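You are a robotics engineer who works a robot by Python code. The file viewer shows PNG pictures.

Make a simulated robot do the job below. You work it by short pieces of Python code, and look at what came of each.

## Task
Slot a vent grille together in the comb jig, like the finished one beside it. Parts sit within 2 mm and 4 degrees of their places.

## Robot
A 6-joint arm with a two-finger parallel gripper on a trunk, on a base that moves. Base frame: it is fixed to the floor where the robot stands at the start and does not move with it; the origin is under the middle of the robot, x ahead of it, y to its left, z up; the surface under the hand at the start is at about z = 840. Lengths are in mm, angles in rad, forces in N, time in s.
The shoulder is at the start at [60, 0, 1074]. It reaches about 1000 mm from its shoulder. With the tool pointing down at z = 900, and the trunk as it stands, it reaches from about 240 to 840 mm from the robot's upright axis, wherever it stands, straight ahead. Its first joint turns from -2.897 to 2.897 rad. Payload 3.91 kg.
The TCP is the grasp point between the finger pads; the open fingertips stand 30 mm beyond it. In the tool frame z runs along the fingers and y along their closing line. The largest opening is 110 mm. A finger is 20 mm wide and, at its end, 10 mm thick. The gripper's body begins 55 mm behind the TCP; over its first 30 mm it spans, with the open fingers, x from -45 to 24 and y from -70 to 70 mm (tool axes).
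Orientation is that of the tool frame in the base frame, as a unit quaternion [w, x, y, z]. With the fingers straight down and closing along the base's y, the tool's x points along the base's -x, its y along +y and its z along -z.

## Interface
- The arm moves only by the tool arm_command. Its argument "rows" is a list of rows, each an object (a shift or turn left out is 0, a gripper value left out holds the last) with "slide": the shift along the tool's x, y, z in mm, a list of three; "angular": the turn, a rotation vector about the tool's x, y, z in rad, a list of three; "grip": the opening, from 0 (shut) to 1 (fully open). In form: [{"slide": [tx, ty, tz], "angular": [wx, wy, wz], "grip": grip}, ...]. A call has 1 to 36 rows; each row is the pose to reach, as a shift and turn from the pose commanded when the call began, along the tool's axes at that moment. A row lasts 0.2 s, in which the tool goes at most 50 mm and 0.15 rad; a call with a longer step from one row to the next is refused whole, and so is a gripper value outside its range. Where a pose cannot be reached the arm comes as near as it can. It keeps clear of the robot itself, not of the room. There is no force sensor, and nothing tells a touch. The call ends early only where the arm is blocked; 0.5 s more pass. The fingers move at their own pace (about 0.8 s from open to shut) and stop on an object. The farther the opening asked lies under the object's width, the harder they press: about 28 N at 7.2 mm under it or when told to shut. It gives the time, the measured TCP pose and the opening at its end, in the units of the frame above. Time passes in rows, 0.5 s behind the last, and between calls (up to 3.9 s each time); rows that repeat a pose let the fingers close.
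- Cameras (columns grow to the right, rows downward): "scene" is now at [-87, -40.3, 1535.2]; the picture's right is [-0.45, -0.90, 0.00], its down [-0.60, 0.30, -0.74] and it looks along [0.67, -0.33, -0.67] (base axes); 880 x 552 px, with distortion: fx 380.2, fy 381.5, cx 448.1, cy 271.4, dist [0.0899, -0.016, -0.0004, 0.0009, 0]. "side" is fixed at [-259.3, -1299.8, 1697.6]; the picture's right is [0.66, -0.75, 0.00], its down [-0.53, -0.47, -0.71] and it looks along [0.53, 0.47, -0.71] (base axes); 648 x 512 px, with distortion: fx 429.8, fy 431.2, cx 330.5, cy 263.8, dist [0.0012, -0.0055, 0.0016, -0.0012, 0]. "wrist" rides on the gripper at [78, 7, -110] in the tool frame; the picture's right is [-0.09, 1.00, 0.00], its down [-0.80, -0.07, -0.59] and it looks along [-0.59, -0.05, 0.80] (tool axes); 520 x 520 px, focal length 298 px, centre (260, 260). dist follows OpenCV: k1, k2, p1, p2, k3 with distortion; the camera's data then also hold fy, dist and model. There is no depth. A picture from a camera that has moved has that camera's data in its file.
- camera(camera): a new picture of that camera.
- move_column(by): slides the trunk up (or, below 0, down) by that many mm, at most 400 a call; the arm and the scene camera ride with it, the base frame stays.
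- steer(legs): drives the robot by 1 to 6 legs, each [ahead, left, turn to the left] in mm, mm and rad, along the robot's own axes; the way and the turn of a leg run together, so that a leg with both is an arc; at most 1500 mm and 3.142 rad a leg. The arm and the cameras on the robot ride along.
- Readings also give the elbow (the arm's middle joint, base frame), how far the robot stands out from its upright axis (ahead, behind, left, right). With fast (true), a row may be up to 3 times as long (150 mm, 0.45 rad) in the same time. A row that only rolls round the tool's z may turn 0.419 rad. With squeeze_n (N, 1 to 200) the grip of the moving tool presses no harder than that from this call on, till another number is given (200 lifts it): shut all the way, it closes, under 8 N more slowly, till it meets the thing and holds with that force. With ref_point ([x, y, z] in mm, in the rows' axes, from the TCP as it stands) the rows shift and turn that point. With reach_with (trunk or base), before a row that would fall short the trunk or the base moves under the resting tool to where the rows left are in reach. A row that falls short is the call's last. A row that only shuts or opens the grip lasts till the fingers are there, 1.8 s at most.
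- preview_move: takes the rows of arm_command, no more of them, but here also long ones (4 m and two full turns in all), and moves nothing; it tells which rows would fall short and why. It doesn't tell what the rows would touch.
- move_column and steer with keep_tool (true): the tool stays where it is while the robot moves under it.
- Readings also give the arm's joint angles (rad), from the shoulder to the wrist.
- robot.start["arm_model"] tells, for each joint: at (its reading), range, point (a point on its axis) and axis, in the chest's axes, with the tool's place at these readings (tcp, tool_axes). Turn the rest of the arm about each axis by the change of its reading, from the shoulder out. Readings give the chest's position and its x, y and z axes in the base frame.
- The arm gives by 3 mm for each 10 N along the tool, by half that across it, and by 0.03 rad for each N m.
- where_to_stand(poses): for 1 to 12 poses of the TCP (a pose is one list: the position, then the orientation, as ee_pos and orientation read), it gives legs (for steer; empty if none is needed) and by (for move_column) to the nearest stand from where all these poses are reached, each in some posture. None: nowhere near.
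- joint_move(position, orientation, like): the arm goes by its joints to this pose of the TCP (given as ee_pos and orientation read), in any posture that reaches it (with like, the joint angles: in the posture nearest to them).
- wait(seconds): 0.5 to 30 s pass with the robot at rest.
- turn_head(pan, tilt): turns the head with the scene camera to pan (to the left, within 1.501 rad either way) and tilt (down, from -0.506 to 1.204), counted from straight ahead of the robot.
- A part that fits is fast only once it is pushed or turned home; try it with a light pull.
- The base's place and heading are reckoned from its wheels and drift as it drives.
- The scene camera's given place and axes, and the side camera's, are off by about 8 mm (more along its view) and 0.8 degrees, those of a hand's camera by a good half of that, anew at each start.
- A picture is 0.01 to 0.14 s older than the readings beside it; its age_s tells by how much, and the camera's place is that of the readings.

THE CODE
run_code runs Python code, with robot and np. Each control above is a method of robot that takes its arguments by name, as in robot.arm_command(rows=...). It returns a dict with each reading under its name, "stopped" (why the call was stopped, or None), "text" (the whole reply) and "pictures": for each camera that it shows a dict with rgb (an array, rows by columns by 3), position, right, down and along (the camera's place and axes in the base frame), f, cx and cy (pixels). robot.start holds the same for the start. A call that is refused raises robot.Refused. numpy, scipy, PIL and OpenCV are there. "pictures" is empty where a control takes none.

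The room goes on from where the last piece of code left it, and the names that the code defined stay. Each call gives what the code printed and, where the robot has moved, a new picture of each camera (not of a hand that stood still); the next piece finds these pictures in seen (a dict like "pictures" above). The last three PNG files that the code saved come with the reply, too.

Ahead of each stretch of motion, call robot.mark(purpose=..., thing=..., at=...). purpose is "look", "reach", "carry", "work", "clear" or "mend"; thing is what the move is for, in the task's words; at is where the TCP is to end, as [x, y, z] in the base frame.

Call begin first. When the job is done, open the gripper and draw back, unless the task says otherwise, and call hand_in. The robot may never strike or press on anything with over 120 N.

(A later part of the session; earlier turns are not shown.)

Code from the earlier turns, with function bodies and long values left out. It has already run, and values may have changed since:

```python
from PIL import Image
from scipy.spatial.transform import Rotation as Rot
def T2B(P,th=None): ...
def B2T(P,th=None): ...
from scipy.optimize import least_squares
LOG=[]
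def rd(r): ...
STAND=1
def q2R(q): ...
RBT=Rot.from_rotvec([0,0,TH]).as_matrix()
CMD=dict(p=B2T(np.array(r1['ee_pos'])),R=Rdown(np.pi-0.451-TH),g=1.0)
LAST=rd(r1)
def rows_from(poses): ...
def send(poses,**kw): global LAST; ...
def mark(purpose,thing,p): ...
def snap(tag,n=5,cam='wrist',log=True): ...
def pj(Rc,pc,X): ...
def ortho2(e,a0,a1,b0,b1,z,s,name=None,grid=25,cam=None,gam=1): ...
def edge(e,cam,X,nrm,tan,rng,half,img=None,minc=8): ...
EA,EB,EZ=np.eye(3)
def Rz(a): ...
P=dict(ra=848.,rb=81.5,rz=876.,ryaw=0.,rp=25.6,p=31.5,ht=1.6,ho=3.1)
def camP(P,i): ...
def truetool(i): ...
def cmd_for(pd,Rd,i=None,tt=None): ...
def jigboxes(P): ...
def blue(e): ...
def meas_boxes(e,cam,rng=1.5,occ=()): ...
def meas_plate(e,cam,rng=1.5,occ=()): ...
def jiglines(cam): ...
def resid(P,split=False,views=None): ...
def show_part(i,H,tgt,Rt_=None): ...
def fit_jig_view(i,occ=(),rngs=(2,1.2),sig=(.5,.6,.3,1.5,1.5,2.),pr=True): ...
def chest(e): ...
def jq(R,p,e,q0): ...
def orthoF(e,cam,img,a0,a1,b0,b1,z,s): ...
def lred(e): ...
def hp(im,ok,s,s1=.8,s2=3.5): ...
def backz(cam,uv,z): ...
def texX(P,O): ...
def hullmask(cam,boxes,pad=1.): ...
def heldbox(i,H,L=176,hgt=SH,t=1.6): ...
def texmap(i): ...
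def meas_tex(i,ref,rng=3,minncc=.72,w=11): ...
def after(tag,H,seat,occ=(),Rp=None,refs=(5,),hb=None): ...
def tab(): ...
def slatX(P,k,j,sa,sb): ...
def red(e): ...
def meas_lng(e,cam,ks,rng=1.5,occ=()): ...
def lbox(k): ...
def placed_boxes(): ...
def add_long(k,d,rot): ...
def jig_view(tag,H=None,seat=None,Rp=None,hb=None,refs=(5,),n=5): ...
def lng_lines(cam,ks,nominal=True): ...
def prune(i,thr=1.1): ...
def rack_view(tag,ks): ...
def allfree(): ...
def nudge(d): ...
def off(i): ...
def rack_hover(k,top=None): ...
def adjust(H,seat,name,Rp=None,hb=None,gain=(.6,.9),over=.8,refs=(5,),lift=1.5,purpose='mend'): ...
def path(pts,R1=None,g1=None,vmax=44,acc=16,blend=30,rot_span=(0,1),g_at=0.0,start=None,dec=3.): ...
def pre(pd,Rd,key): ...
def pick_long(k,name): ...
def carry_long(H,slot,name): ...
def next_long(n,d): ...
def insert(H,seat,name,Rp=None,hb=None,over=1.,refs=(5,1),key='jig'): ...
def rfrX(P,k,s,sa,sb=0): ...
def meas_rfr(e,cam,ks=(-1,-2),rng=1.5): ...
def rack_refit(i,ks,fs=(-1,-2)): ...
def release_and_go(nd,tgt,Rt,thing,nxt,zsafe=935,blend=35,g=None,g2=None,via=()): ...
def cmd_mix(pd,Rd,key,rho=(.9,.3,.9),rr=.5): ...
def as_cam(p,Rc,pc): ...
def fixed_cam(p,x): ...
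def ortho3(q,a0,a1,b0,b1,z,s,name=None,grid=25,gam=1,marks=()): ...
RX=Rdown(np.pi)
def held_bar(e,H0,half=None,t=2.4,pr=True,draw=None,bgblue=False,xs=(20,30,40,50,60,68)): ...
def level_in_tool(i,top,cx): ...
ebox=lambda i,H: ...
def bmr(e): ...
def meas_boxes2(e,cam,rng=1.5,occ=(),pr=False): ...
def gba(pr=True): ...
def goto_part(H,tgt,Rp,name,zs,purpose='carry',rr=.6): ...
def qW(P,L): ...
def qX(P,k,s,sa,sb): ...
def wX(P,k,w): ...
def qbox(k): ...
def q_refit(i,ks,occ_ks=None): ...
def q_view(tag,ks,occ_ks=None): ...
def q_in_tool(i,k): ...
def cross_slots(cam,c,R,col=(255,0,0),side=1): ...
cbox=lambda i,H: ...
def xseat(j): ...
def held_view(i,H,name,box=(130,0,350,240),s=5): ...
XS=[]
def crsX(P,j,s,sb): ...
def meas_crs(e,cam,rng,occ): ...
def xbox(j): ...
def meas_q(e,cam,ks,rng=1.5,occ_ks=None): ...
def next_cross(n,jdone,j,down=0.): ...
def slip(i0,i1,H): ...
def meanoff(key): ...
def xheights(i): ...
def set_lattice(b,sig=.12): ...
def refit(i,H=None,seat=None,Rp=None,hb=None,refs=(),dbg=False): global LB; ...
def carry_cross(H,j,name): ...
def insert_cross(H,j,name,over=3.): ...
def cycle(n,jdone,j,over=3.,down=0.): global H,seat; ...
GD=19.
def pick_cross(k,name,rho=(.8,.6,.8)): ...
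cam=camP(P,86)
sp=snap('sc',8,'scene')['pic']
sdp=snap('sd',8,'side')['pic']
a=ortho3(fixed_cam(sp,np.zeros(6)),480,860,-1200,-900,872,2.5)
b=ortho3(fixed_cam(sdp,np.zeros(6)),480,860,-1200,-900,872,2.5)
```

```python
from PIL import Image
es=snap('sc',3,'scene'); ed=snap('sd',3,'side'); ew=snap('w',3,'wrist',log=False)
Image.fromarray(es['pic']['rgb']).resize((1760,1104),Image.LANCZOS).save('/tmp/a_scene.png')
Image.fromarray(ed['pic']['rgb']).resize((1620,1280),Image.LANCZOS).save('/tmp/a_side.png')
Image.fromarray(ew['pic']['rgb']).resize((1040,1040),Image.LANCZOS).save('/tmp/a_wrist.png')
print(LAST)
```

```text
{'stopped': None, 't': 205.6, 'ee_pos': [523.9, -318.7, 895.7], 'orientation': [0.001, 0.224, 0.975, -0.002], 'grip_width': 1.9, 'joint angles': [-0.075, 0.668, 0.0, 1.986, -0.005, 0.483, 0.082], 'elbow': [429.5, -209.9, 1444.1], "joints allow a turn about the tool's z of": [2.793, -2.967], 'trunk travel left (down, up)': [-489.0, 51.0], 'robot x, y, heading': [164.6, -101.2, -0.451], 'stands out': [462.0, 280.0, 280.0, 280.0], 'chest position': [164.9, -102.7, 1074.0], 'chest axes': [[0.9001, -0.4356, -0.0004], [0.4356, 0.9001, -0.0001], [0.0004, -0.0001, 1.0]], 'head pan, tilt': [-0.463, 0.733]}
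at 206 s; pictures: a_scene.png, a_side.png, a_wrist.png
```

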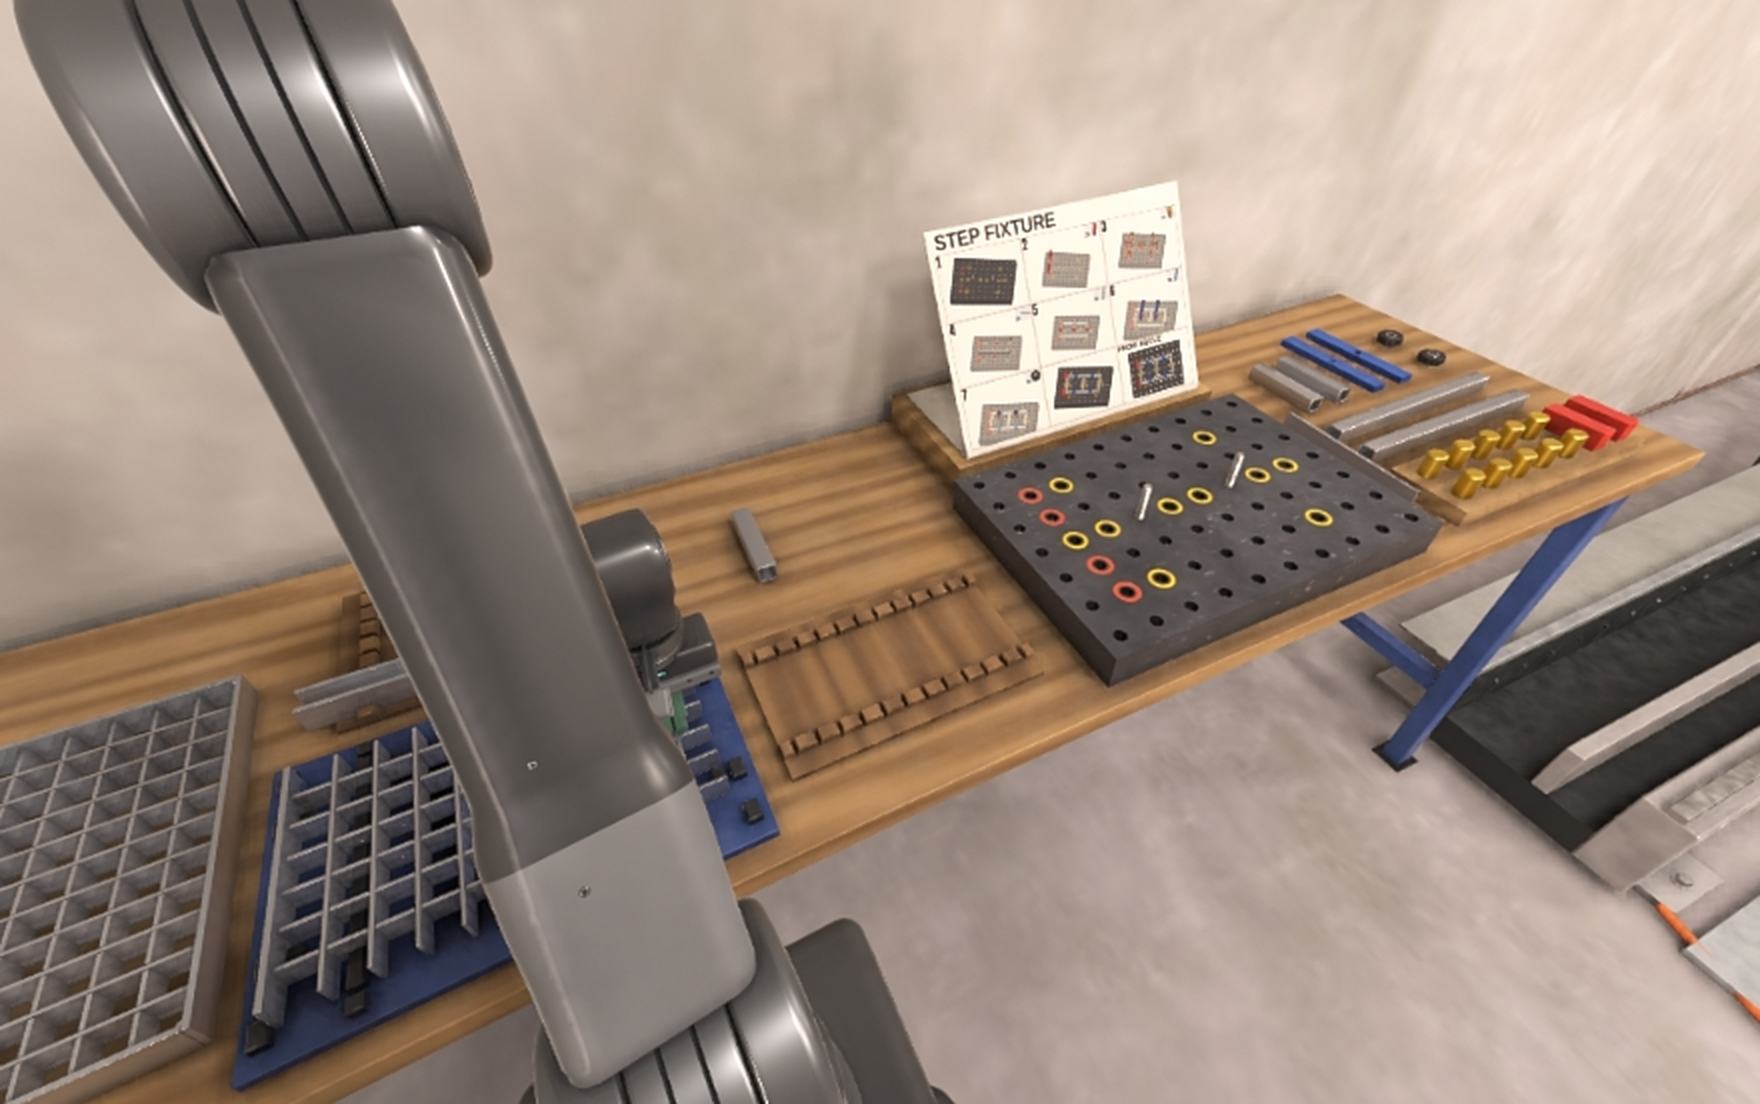

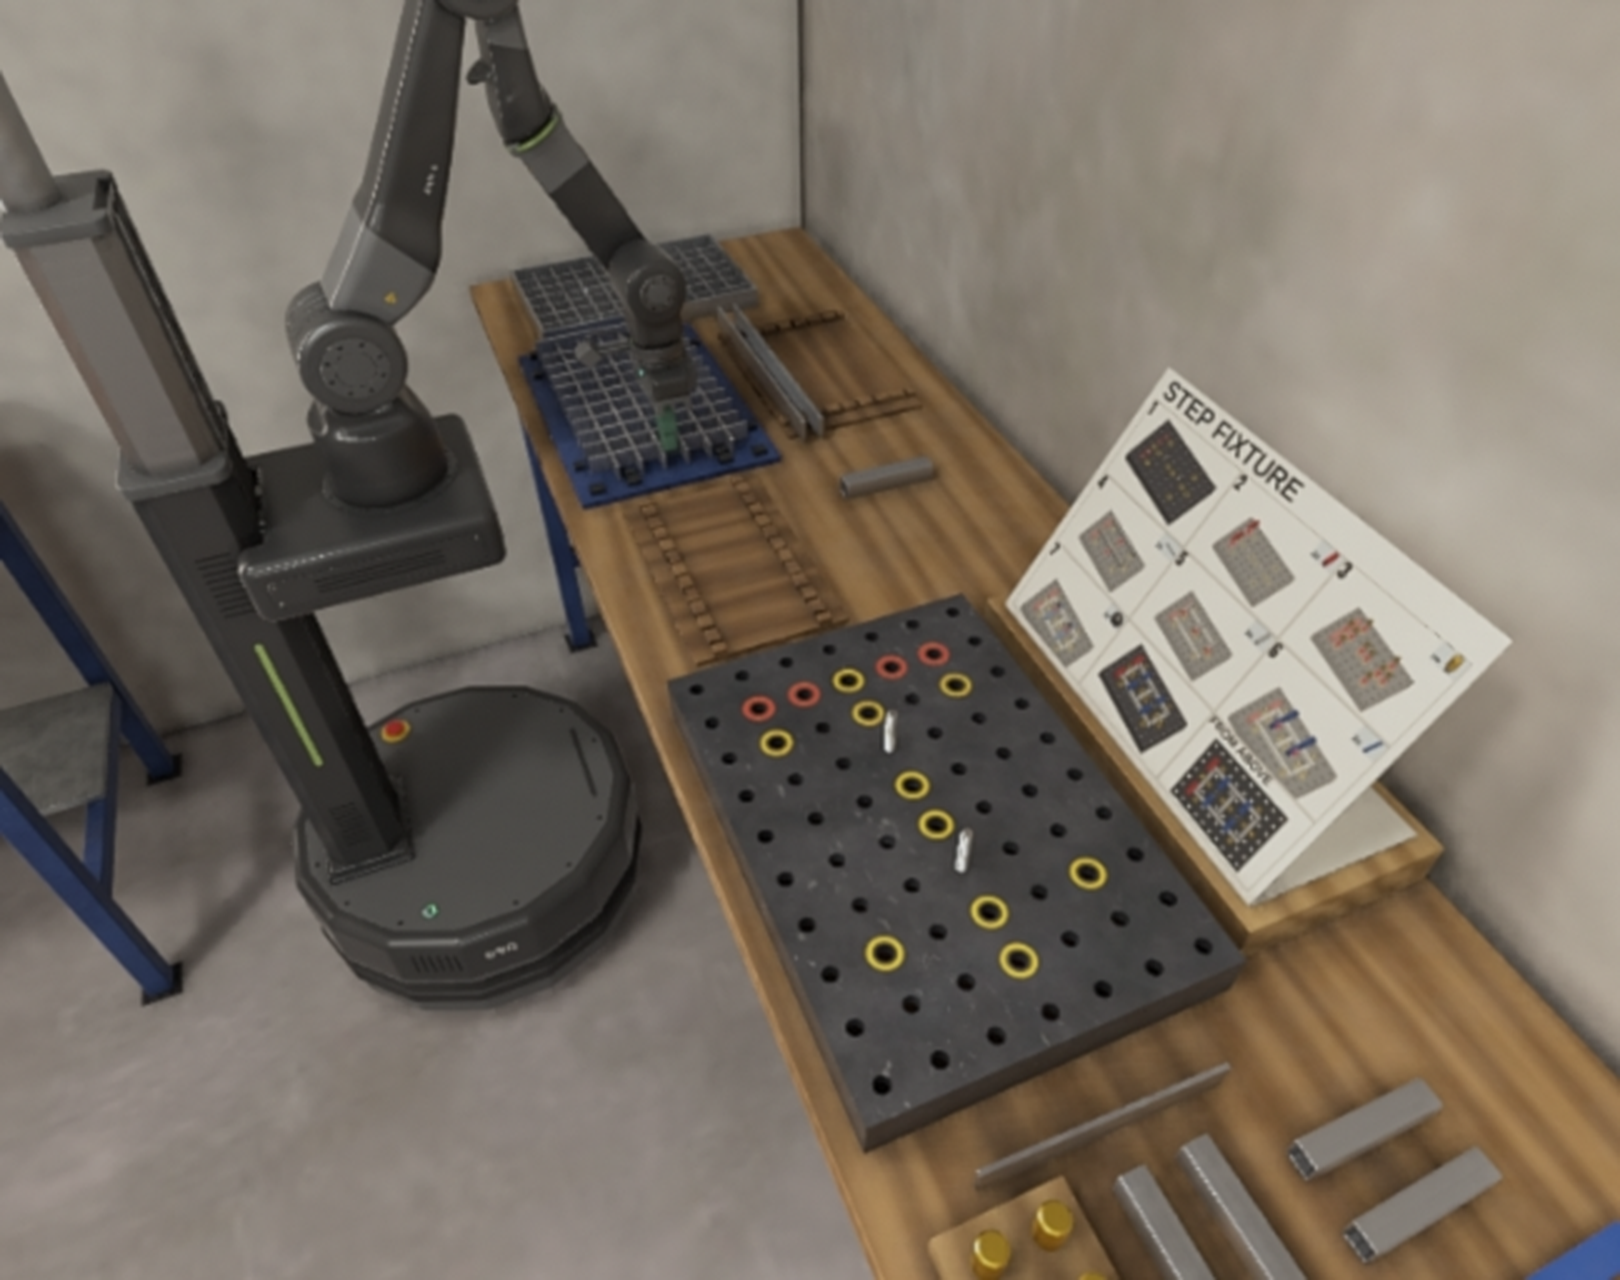

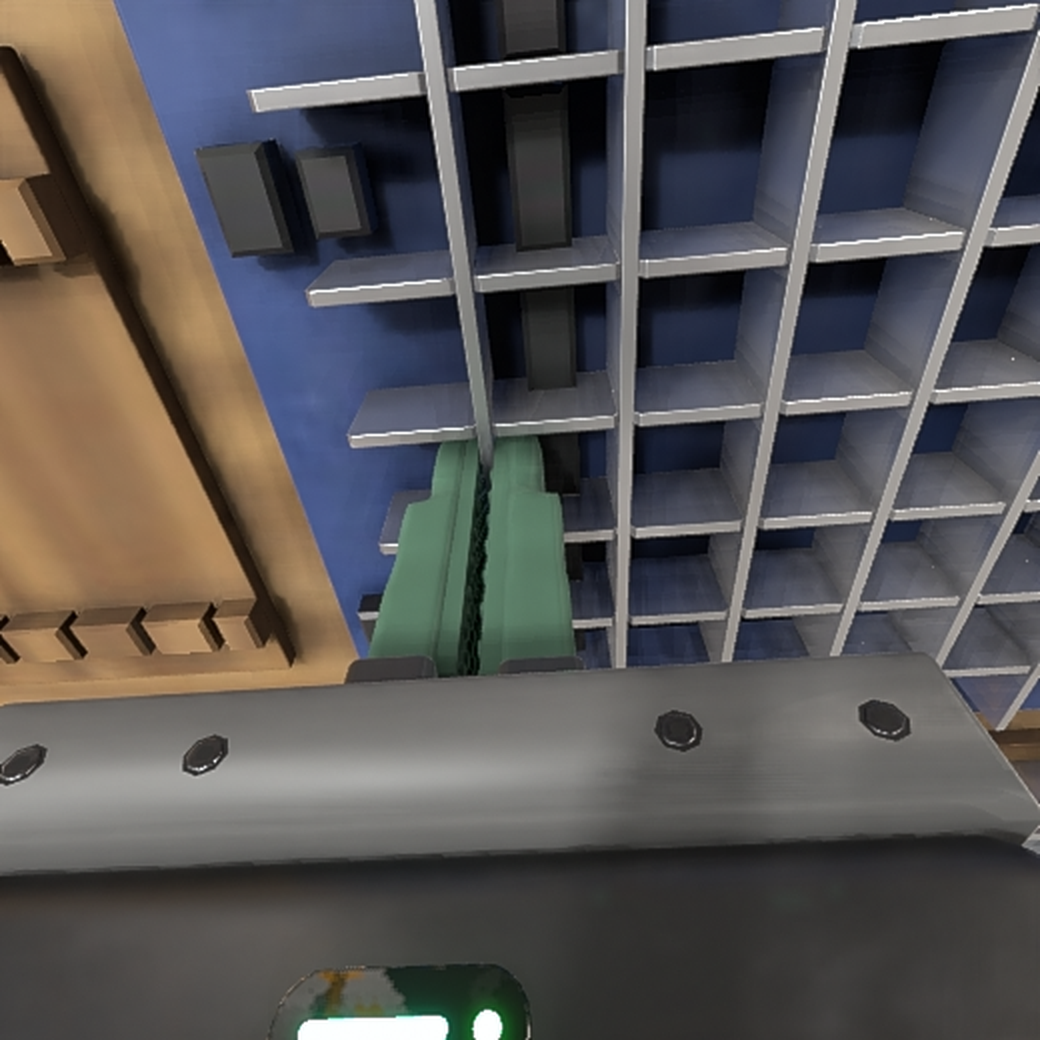

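```python
q=fixed_cam(ed['pic'],np.zeros(6))
ortho3(q,-500,700,-1200,500,0,0.6,'/tmp/a_floor.png',grid=100)
tgt=np.array([615,-635,1000.])
ps=path([[CMD['p'][0],CMD['p'][1],945],[612,-250,1000],tgt],None,30/110,g_at=.2,blend=[35,120],dec=5)
print(len(ps)); print(robot.preview_move(rows=rows_from(ps))['text'])
```

```text
18
every row is in reach
at 206 s; pictures: scene, wrist, side, a_floor.png
```

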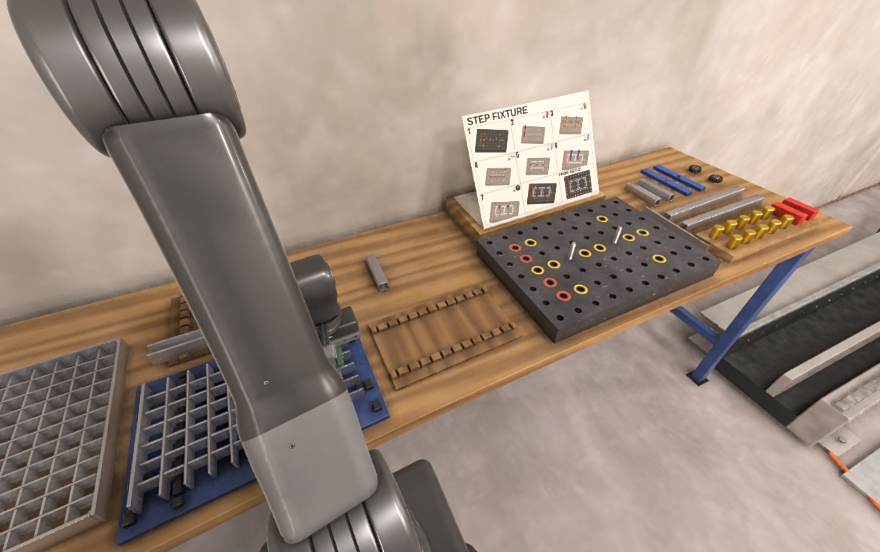

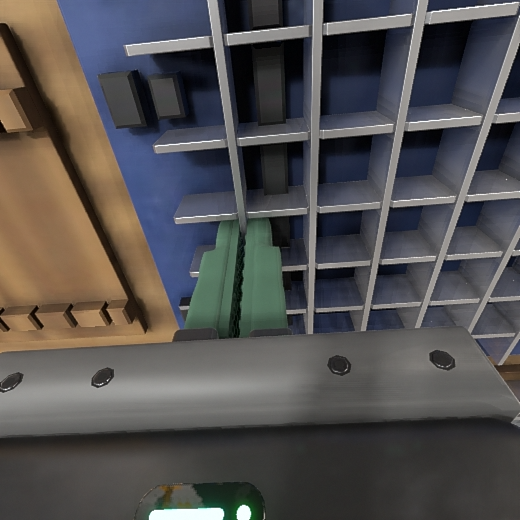

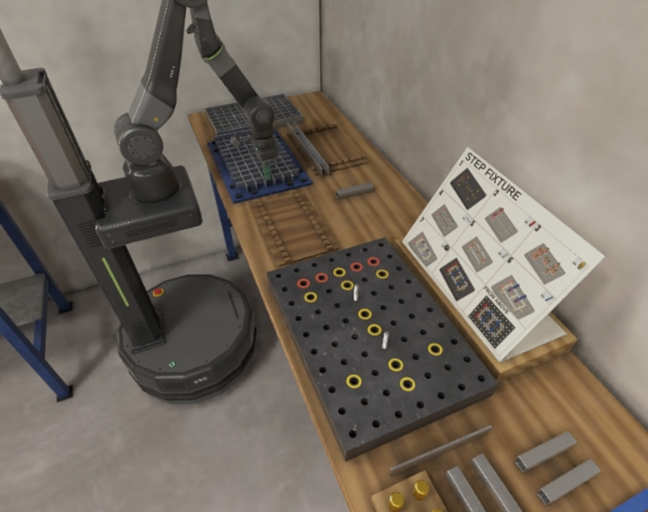

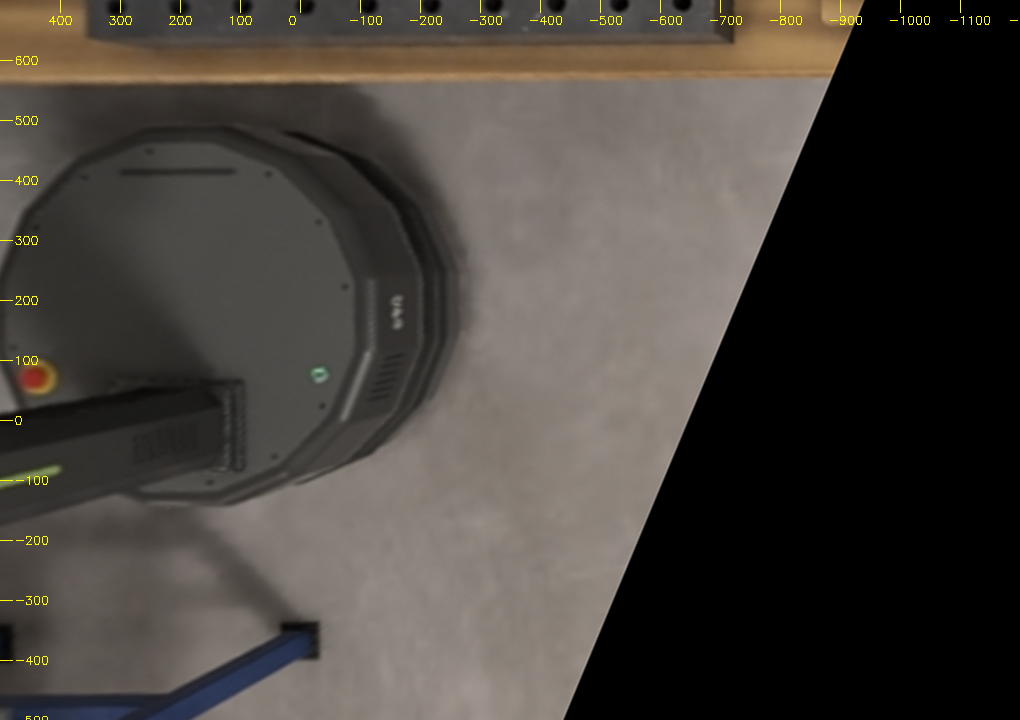

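```python
XS.append(-4.5)
p1=CMD['p'].copy(); mark('clear','cross slat',p1+[0,0,50])
r=send([(p1,CMD['R'],13/110)])
mark('reach','end bar',[620,-1064,1000])
ps=path([[p1[0],p1[1],950],[612,-250,1000],tgt],RX,24/110,g_at=.2,blend=[32,120],dec=5,rot_span=(.15,.9))
r=send(ps); assert not r['stopped']
def drive(legs):
    global LAST,STAND
    c0=np.array(LAST['robot x, y, heading'])
    r=robot.steer(legs=legs); LAST=rd(r); c1=np.array(r['robot x, y, heading']); STAND+=1
    Z=Rz(c1[2]-c0[2]); pb=T2B(CMD['p']); pb=Z@(pb-[c0[0],c0[1],0])+[c1[0],c1[1],0]
    CMD['p']=B2T(pb); CMD['R']=Z@CMD['R']
    pm=B2T(np.array(r['ee_pos'])); Rm=RBT.T@q2R(r['orientation'])
    print('t',r['t'],'base',c0,c1,'cmd',CMD['p'].round(1),'err',(pm-CMD['p']).round(1),'rot',(1000*Rot.from_matrix(Rm@CMD['R'].T).as_rotvec()).round(0),'stopped',r['stopped'])
    return r
r=drive([[0,-430,0]])
print(r['text'])
e=snap('far_high'); i=len(LOG)-1
Image.fromarray(e['pic']['rgb']).resize((1040,1040),Image.LANCZOS).save('/tmp/a_wrist.png')
ortho2(e,480,820,-1200,-940,871.9,3.5,'/tmp/a_o.png',cam=camP(P,i));
```

```text
t 206.4 cmd [611.3 -60.  891.2] err [-0.5 -1.3  1.2] rot [3. 4. 4.] grip 13.1 stopped None
t 211.0 cmd [ 615. -635. 1000.] err [-1.9 -0.7  0.6] rot [ 5. -3.  2.] grip 23.7 stopped None
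t 213.8 base [ 164.6   -101.2     -0.451] [ -24.1   -500.1     -0.444] cmd [  622.  -1073.3  1000. ] err [-0.7  1.4  1.3] rot [-1. -2.  5.] stopped None
t: 213.8
ee_pos: [95.7, -1235.3, 1001.3]
orientation: [0.001, 0.216, 0.976, -0.001]
grip_width: 23.7
joint angles: [0.948, 1.096, 0.0, 0.635, 0.002, 1.41, -0.955]
elbow: [96.8, -877.8, 1317.8]
trunk travel left (down, up): [-489.0, 51.0]
robot x, y, heading: [-24.1, -500.1, -0.444]
stands out: [524.0, 280.0, 280.0, 670.0]
chest position: [-20.6, -503.2, 1073.2]
chest axes: [[0.9039, -0.4278, -0.0009], [0.4278, 0.9039, 0.0017], [0.0001, -0.0019, 1.0]]
head pan, tilt: [-0.463, 0.733]
at 214 s; pictures: scene, wrist, side, a_wrist.png, a_o.png
```

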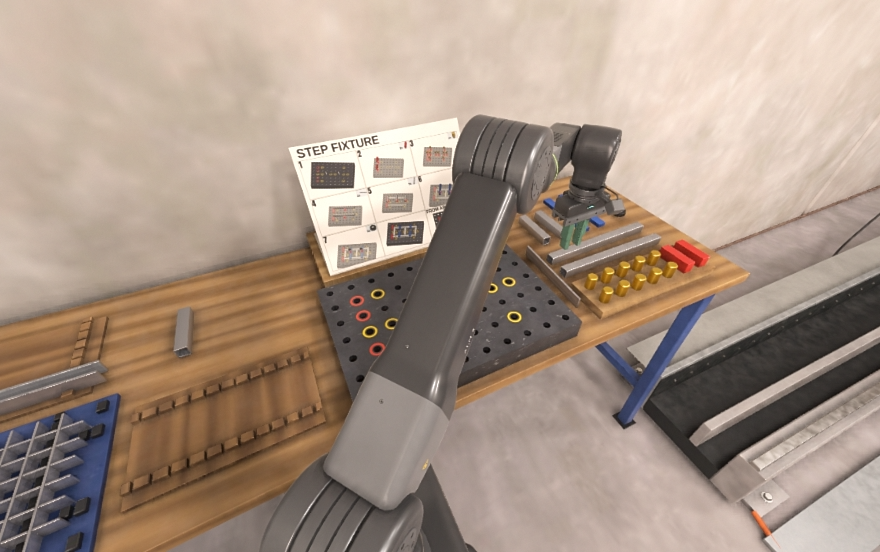

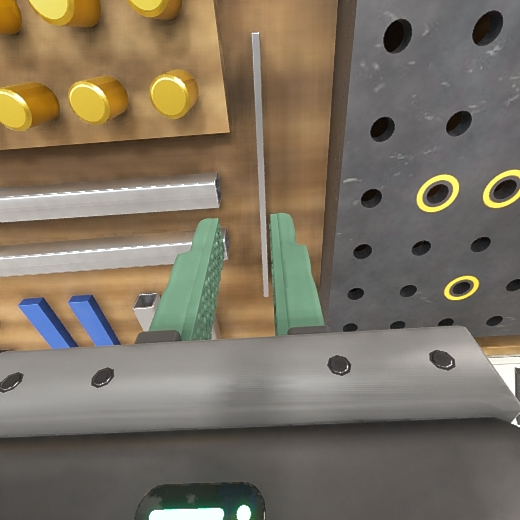

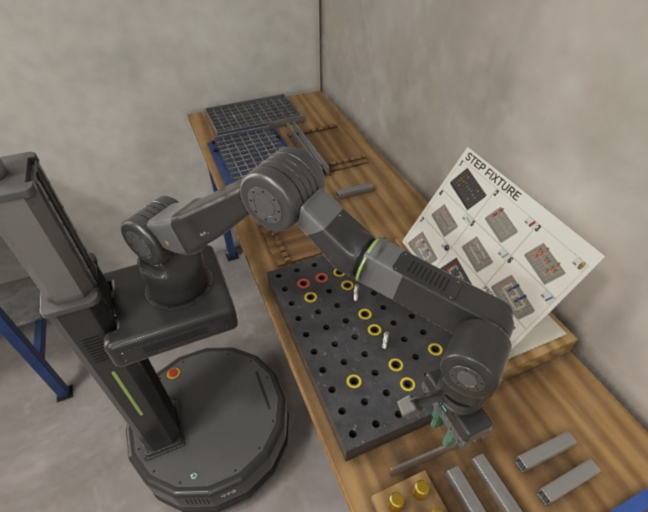

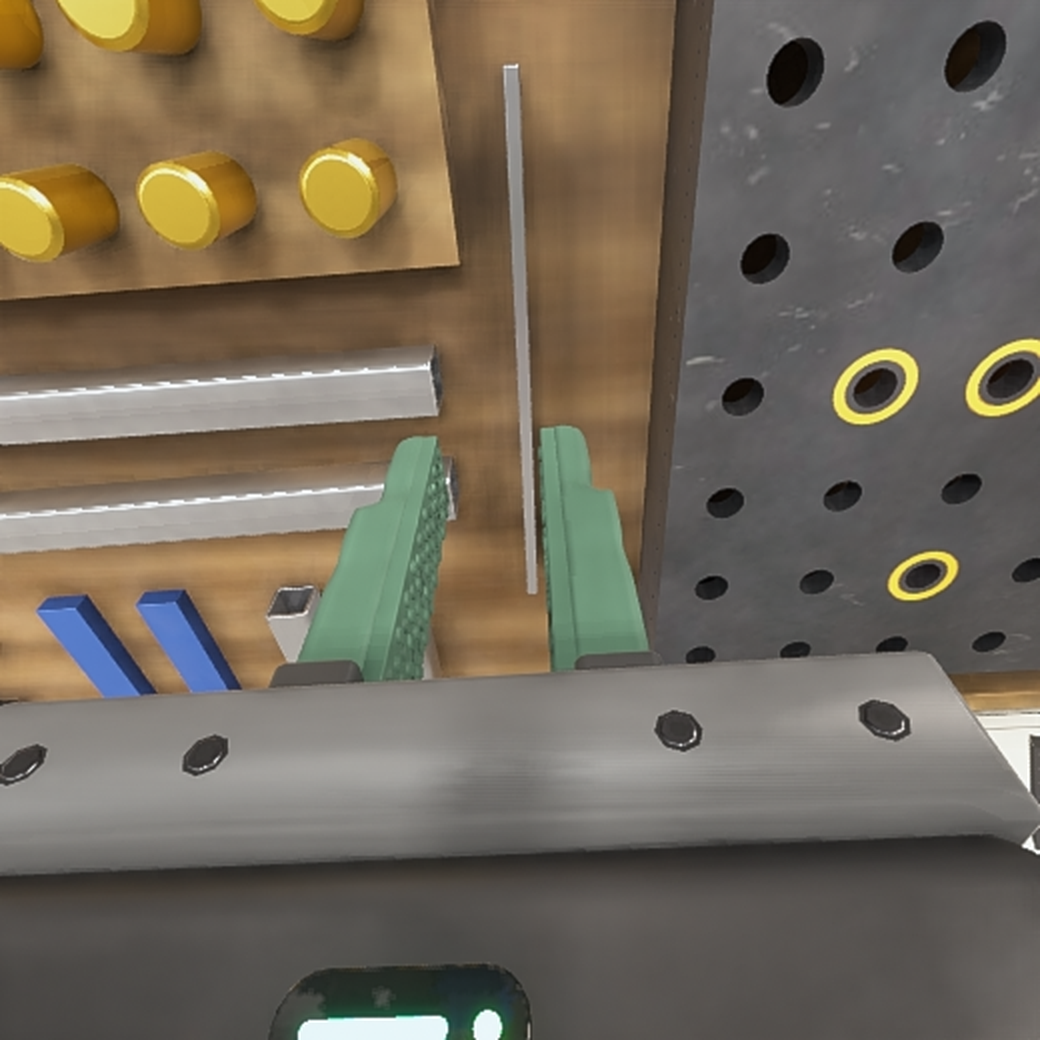

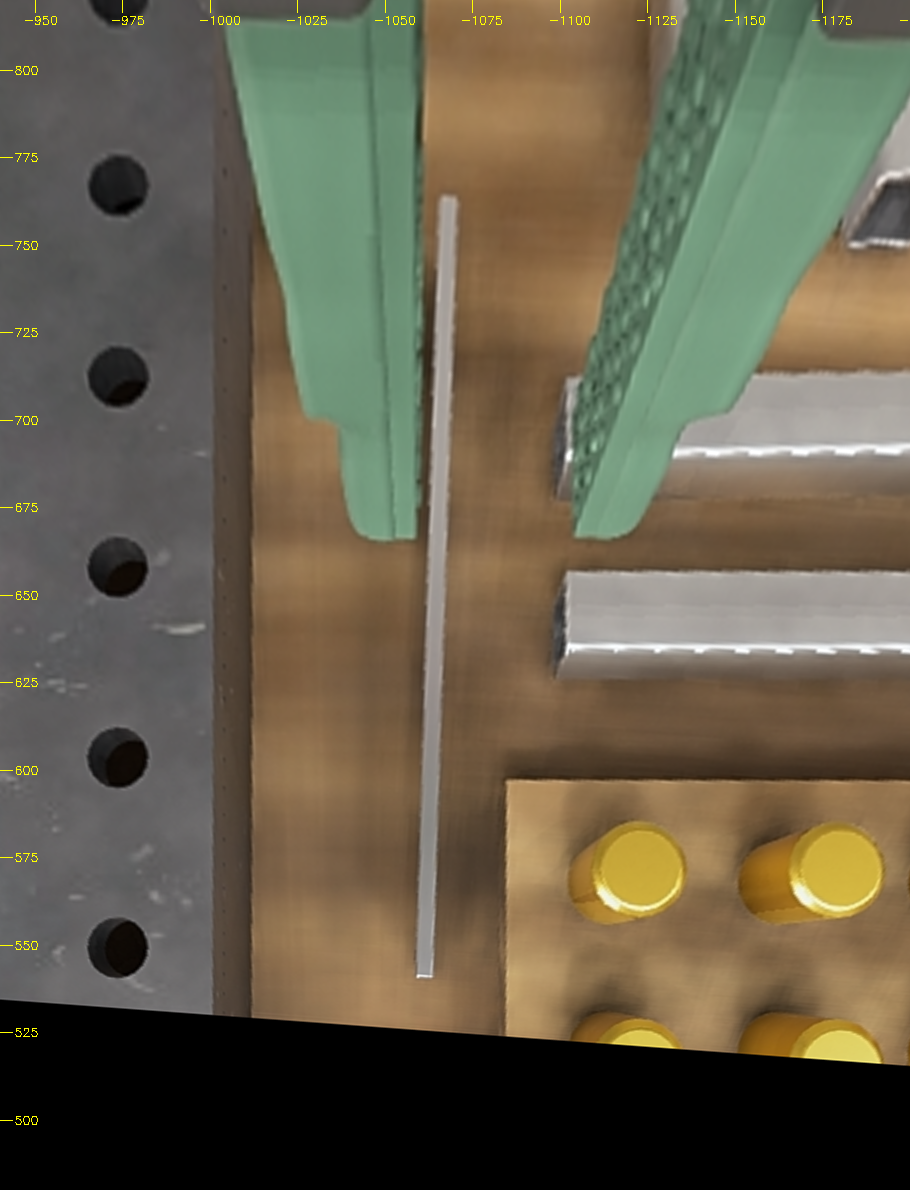

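```python
def fit_bar(i,x0,top,far=True,half=111.6,ss=np.arange(-100,101,20.),pr=True):
    e=LOG[i]; cam=camP(P,i); x=np.array(list(x0)+[half,2.4]); A=np.array
    def X(x,s,l,en):
        u=np.array([np.cos(x[2]),np.sin(x[2]),0]); v=np.array([-u[1],u[0],0])
        return np.array([x[0],x[1],top])+np.multiply.outer(s+en*x[3],u)+np.multiply.outer(l*x[4],v)
    for rng in(2.,1.):
        O=[]
        for s in ss:
            for sl in(-1,1):
                m=edge(e,cam,X(x,A(s),A(sl),A(0)),sl*EB,EA,rng,6,img=blue(e),minc=3)
                if m: O.append((s,sl,0,*m[0],*m[1]))
        for en in((-1,1) if far else (-1,)):
            m=edge(e,cam,X(x,A(0.),A(0.),A(en)),en*EA,EB,rng+1.5,1.2,img=blue(e),minc=3)
            if m: O.append((0,0,en,*m[0],*m[1]))
        O=np.array(O)
        f=lambda x:np.r_[((pj(*cam,X(x,*O[:,:3].T))-O[:,3:5])*O[:,5:7]).sum(1)/.4,(x[3]-half)/(5 if far else .01),(x[4]-2.4)/.5]
        rr=least_squares(f,x,loss='soft_l1'); x=rr.x
    if pr: print('bar',x.round(4),'n',len(O),'res',(rr.fun[:-2]*.4).round(1))
    return x
iF=len(LOG)-1
xb=fit_bar(iF,[652.3,-1064.5,-0.031],871.9)
print(off(iF))
```

```text
bar [  652.3804 -1064.7185    -0.031    111.6796     2.4719] n 19 res [ 0.   0.1  0.1  0.1  0.   0.1  0.   0.   0.  -0.2  0.  -0.2 -0.   0.  -0.1 -0.1  0.  -0.  -0. ]
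(array([0.75089362, 1.57091219, 1.97796725]), array([[ 0.99995846, -0.00826761, -0.00383794],
       [ 0.00824987,  0.99995531, -0.00461603],
       [ 0.00387593,  0.00458417,  0.99998198]]))
at 214 s; pictures: none, as the robot has not moved
```

```python
u=np.array([np.cos(xb[2]),np.sin(xb[2]),0]); gp=np.array([xb[0],xb[1],871.9])-32*u
Rg=Rz(xb[2])@RX
pc_,Rc_=cmd_for(gp+[0,0,38],Rg)
Rc_=Rot.from_rotvec(.6*Rot.from_matrix(Rc_@Rg.T).as_rotvec()).as_matrix()@Rg
mark('reach','end bar',gp+[0,0,13.5])
r=send(path([[pc_[0],pc_[1],950],pc_],Rc_,None,blend=30,rot_span=(0,.8),dec=4)); assert not r['stopped']
e=snap('far_hover'); iH=len(LOG)-1
Image.fromarray(e['pic']['rgb']).resize((1040,1040),Image.LANCZOS).save('/tmp/a_wrist.png')
xb2=fit_bar(iH,xb[:3],871.9,far=False,half=111.68,ss=np.arange(-100,1,10.))
print(off(iH), truetool(iH)[1]-gp)
```

```text
t 215.4 cmd [  619.6 -1065.3   907.9] err [-1.4  1.9  1.6] rot [ 3. -4.  6.] grip 23.7 stopped None
bar [  650.8401 -1065.8546    -0.0316   111.68       2.36  ] n 23 res [ 0.   0.2 -0.   0.   0.  -0.2  0.1 -0.   0.  -0.   0.   0.1 -0.1  0.   0.  -0.1  0.  -0.1 -0.1 -0.1 -0.2 -0.   0. ]
(array([-0.84587204,  1.44961694,  1.83249654]), array([[ 0.99995571, -0.00820739, -0.0046072 ],
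       [ 0.00818057,  0.99994965, -0.00581182],
       [ 0.00465467,  0.00577388,  0.9999725 ]])) [-1.59676567 -0.12129525 37.85452929]
at 215 s; pictures: scene, wrist, side, a_wrist.png
```

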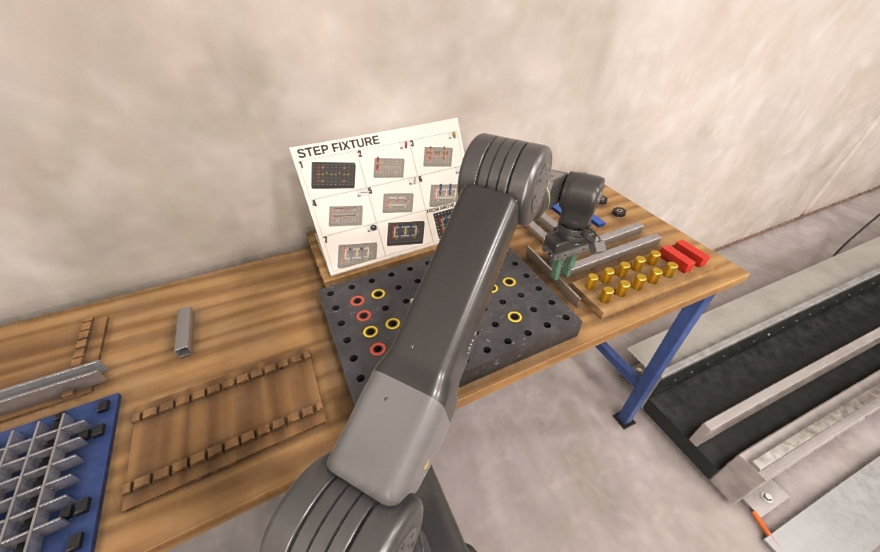

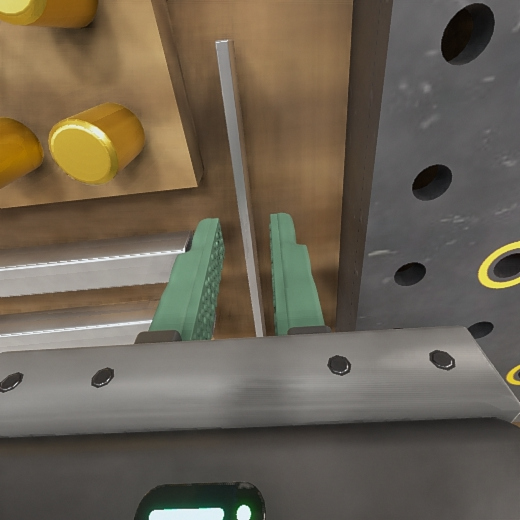

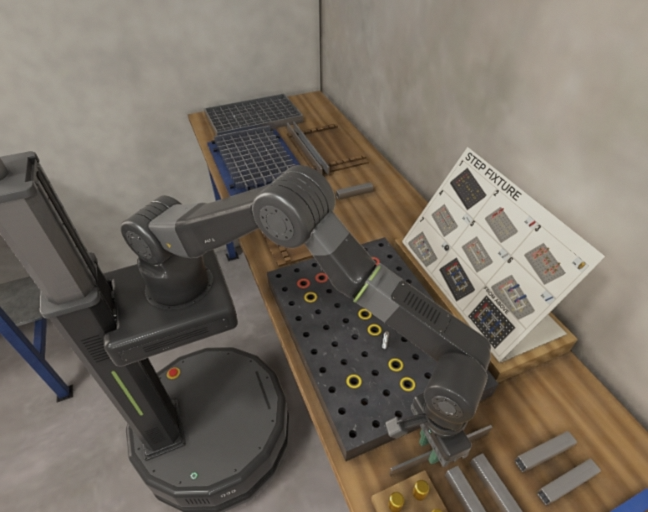

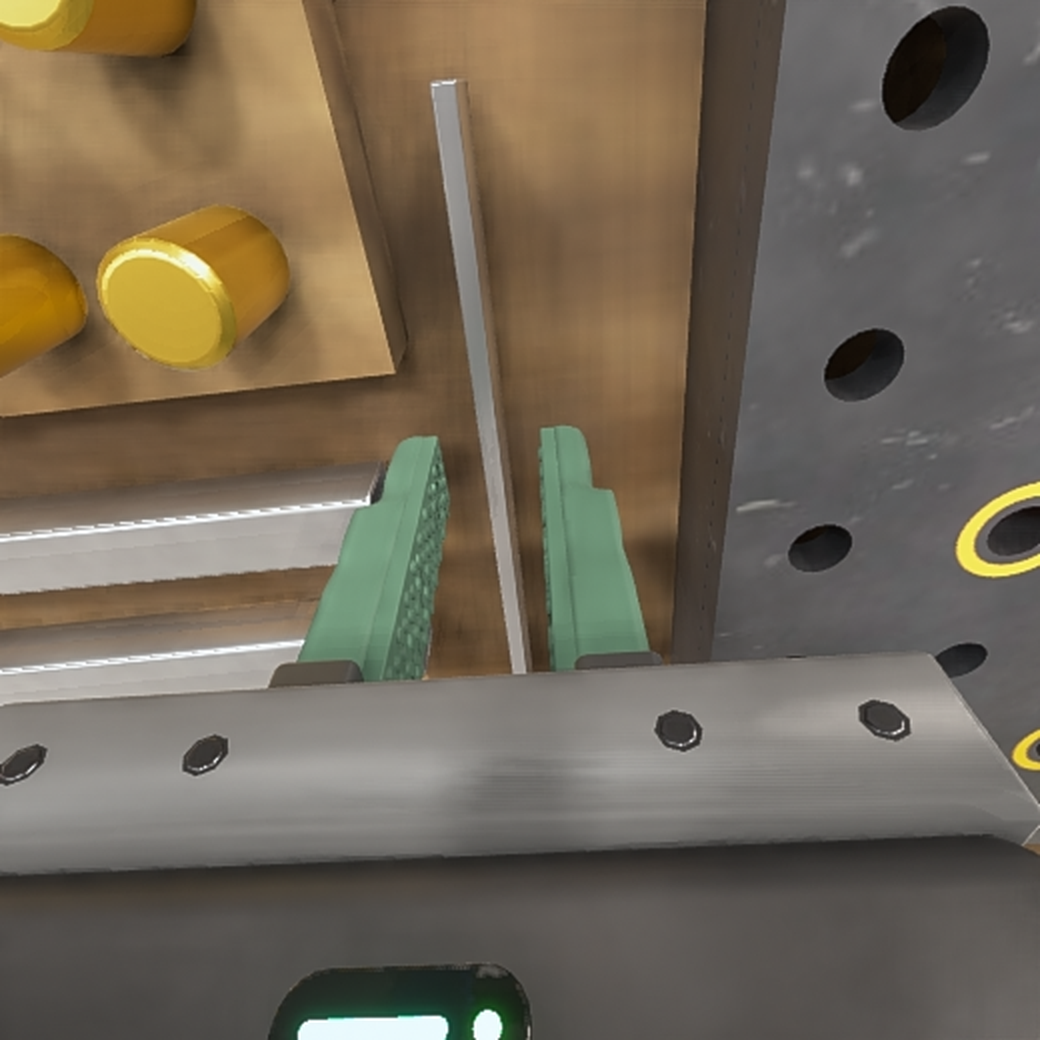

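```python
u=np.array([np.cos(xb2[2]),np.sin(xb2[2]),0]); gp=np.array([xb2[0],xb2[1],871.9])-32*u
Rg=Rz(xb2[2])@RX
pc_,Rc_=cmd_for(gp+[0,0,13.5],Rg)
Rc_=Rot.from_rotvec(.6*Rot.from_matrix(Rc_@CMD['R'].T).as_rotvec()).as_matrix()@CMD['R']
mark('reach','end bar',pc_)
r=send([(pc_+[0,0,12],Rc_,None),(pc_+[0,0,4],Rc_,None),(pc_,Rc_,None),(pc_,Rc_,None)]); assert not r['stopped']
e=snap('far_down'); iD=len(LOG)-1
xb3=fit_bar(iD,xb2[:3],871.9,far=False,half=111.68,ss=np.arange(-100,-40,8.))
u3=np.array([np.cos(xb3[2]),np.sin(xb3[2]),0]); gp3=np.array([xb3[0],xb3[1],871.9])-32*u3
print(truetool(iD)[1]-gp3, 1000*Rot.from_matrix(truetool(iD)[0]@(Rz(xb3[2])@RX).T).as_rotvec())
Image.fromarray(e['pic']['rgb']).resize((1040,1040),Image.LANCZOS).save('/tmp/a_wrist.png')
```

```text
t 216.6 cmd [  619.7 -1066.3   883.6] err [0.3 2.7 0.9] rot [ 5. -6.  8.] grip 23.7 stopped None
bar [  650.858  -1066.4661    -0.0321   111.68       2.3468] n 17 res [ 0.2  0.3  0.   0.1 -0.  -0.1  0.  -0.1 -0.  -0.1 -0.1 -0.1 -0.1  0.  -0.  -0.   0. ]
[ 1.742672    0.80081014 12.39166151] [ 3.52788806 -1.56724075  3.01390357]
at 217 s; pictures: scene, wrist, side, a_wrist.png
```

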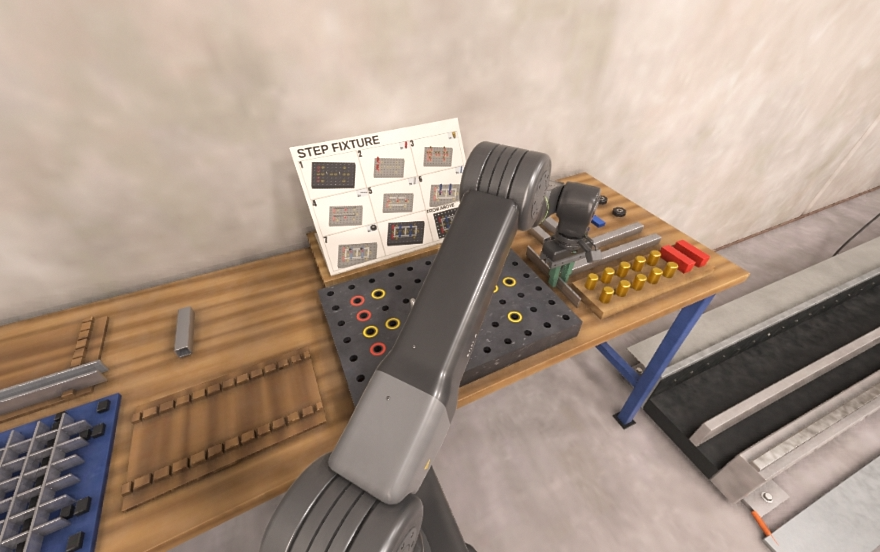

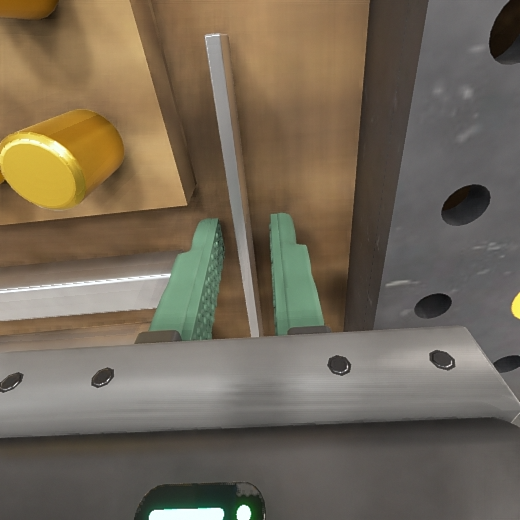

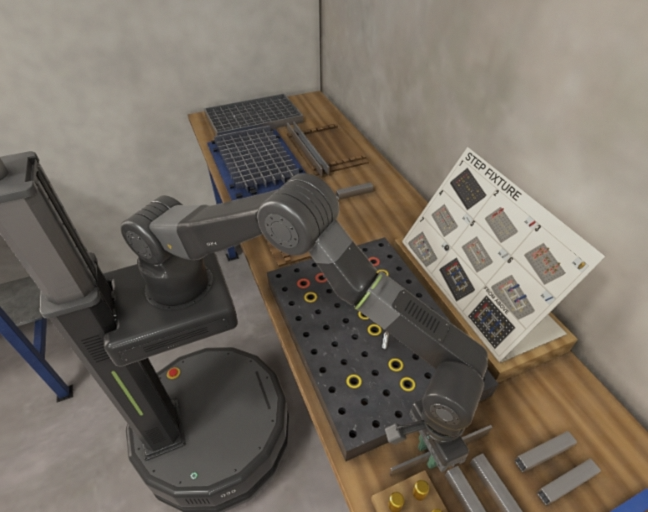

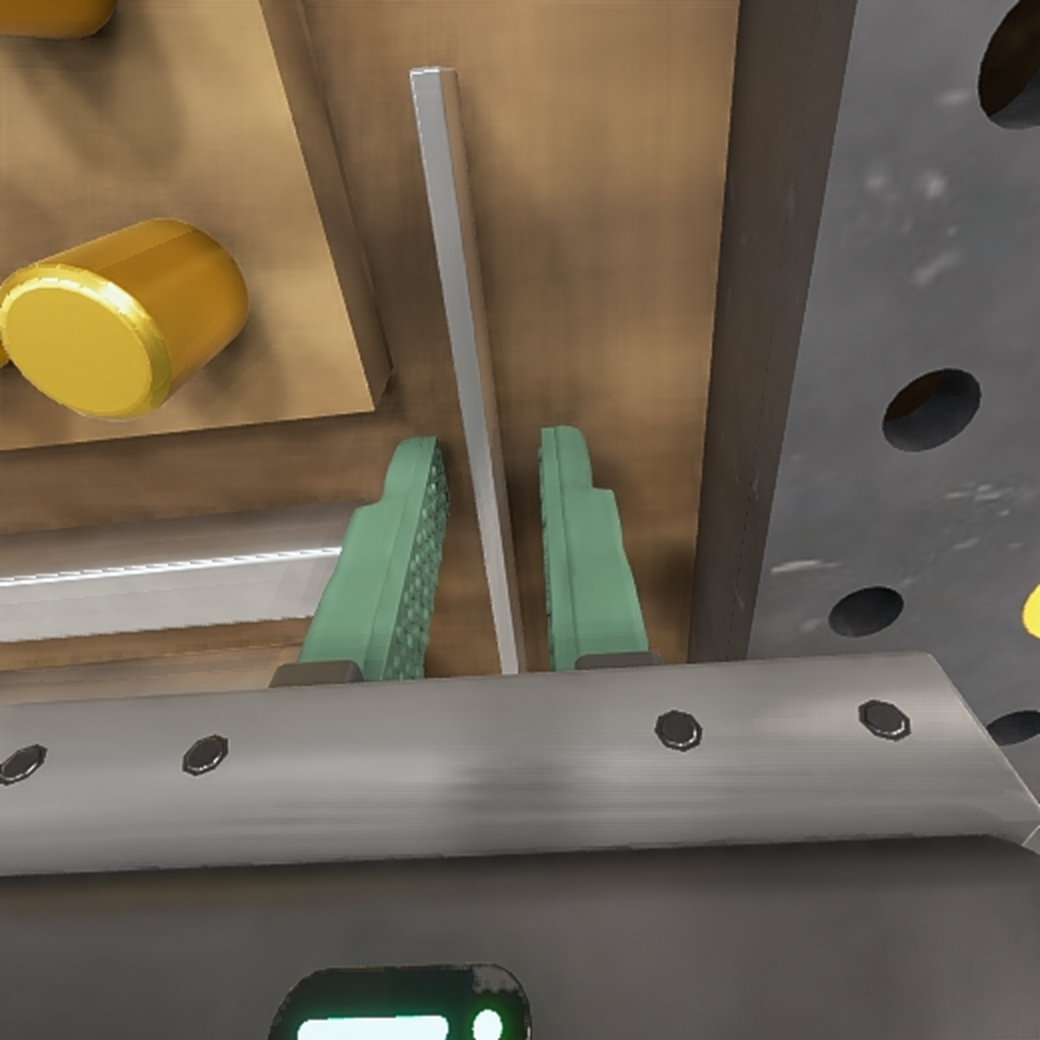

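```python
r=send([(CMD['p'],CMD['R'],0.),(CMD['p'],CMD['R'],0.)])
e=snap('far_grip'); iG=len(LOG)-1
H0=level_in_tool(iG,871.9,-30.3); print(H0)
H=held_bar(e,H0,111.68,draw='/tmp/a_h.png')
assert 1.5<r['grip_width']<6
p1=CMD['p'].copy(); tgt=np.array([p1[0]-6,p1[1]+40,1010])
mark('carry','end bar',[579,-95,892])
r=send(path([[p1[0],p1[1],950],tgt],RX,None,blend=30,rot_span=(.45,1),dec=6)); assert not r['stopped']
e=snap('far_lift'); iL=len(LOG)-1
H2=held_bar(e,H,111.68,draw='/tmp/a_h2.png')
```

```text
t 217.6 cmd [  619.7 -1066.3   883.6] err [-0.1  2.8  0.8] rot [ 7. -5.  8.] grip 4.4 stopped None
[-30.3          0.15        12.22943896   0.          -0.53356315]
held bar [-29.86  -0.01  12.23   3.54  -0.53] n 11 res [ 0.1  0.2  0.1  0.2  0.1  0.   0.2  0.1  0.3  0.3 -0. ]
t 219.2 cmd [  613.7 -1026.3  1010. ] err [-1.9  1.7  2.2] rot [2. 0. 8.] grip 4.3 stopped None
held bar [-29.87  -0.29  12.24   8.52  -0.53] n 11 res [-0.3 -0.2 -0.7  0.   1.3  0.1  0.3  0.2  0.5  0.5 -0. ]
at 219 s; pictures: scene, wrist, side, a_h.png, a_h2.png
```

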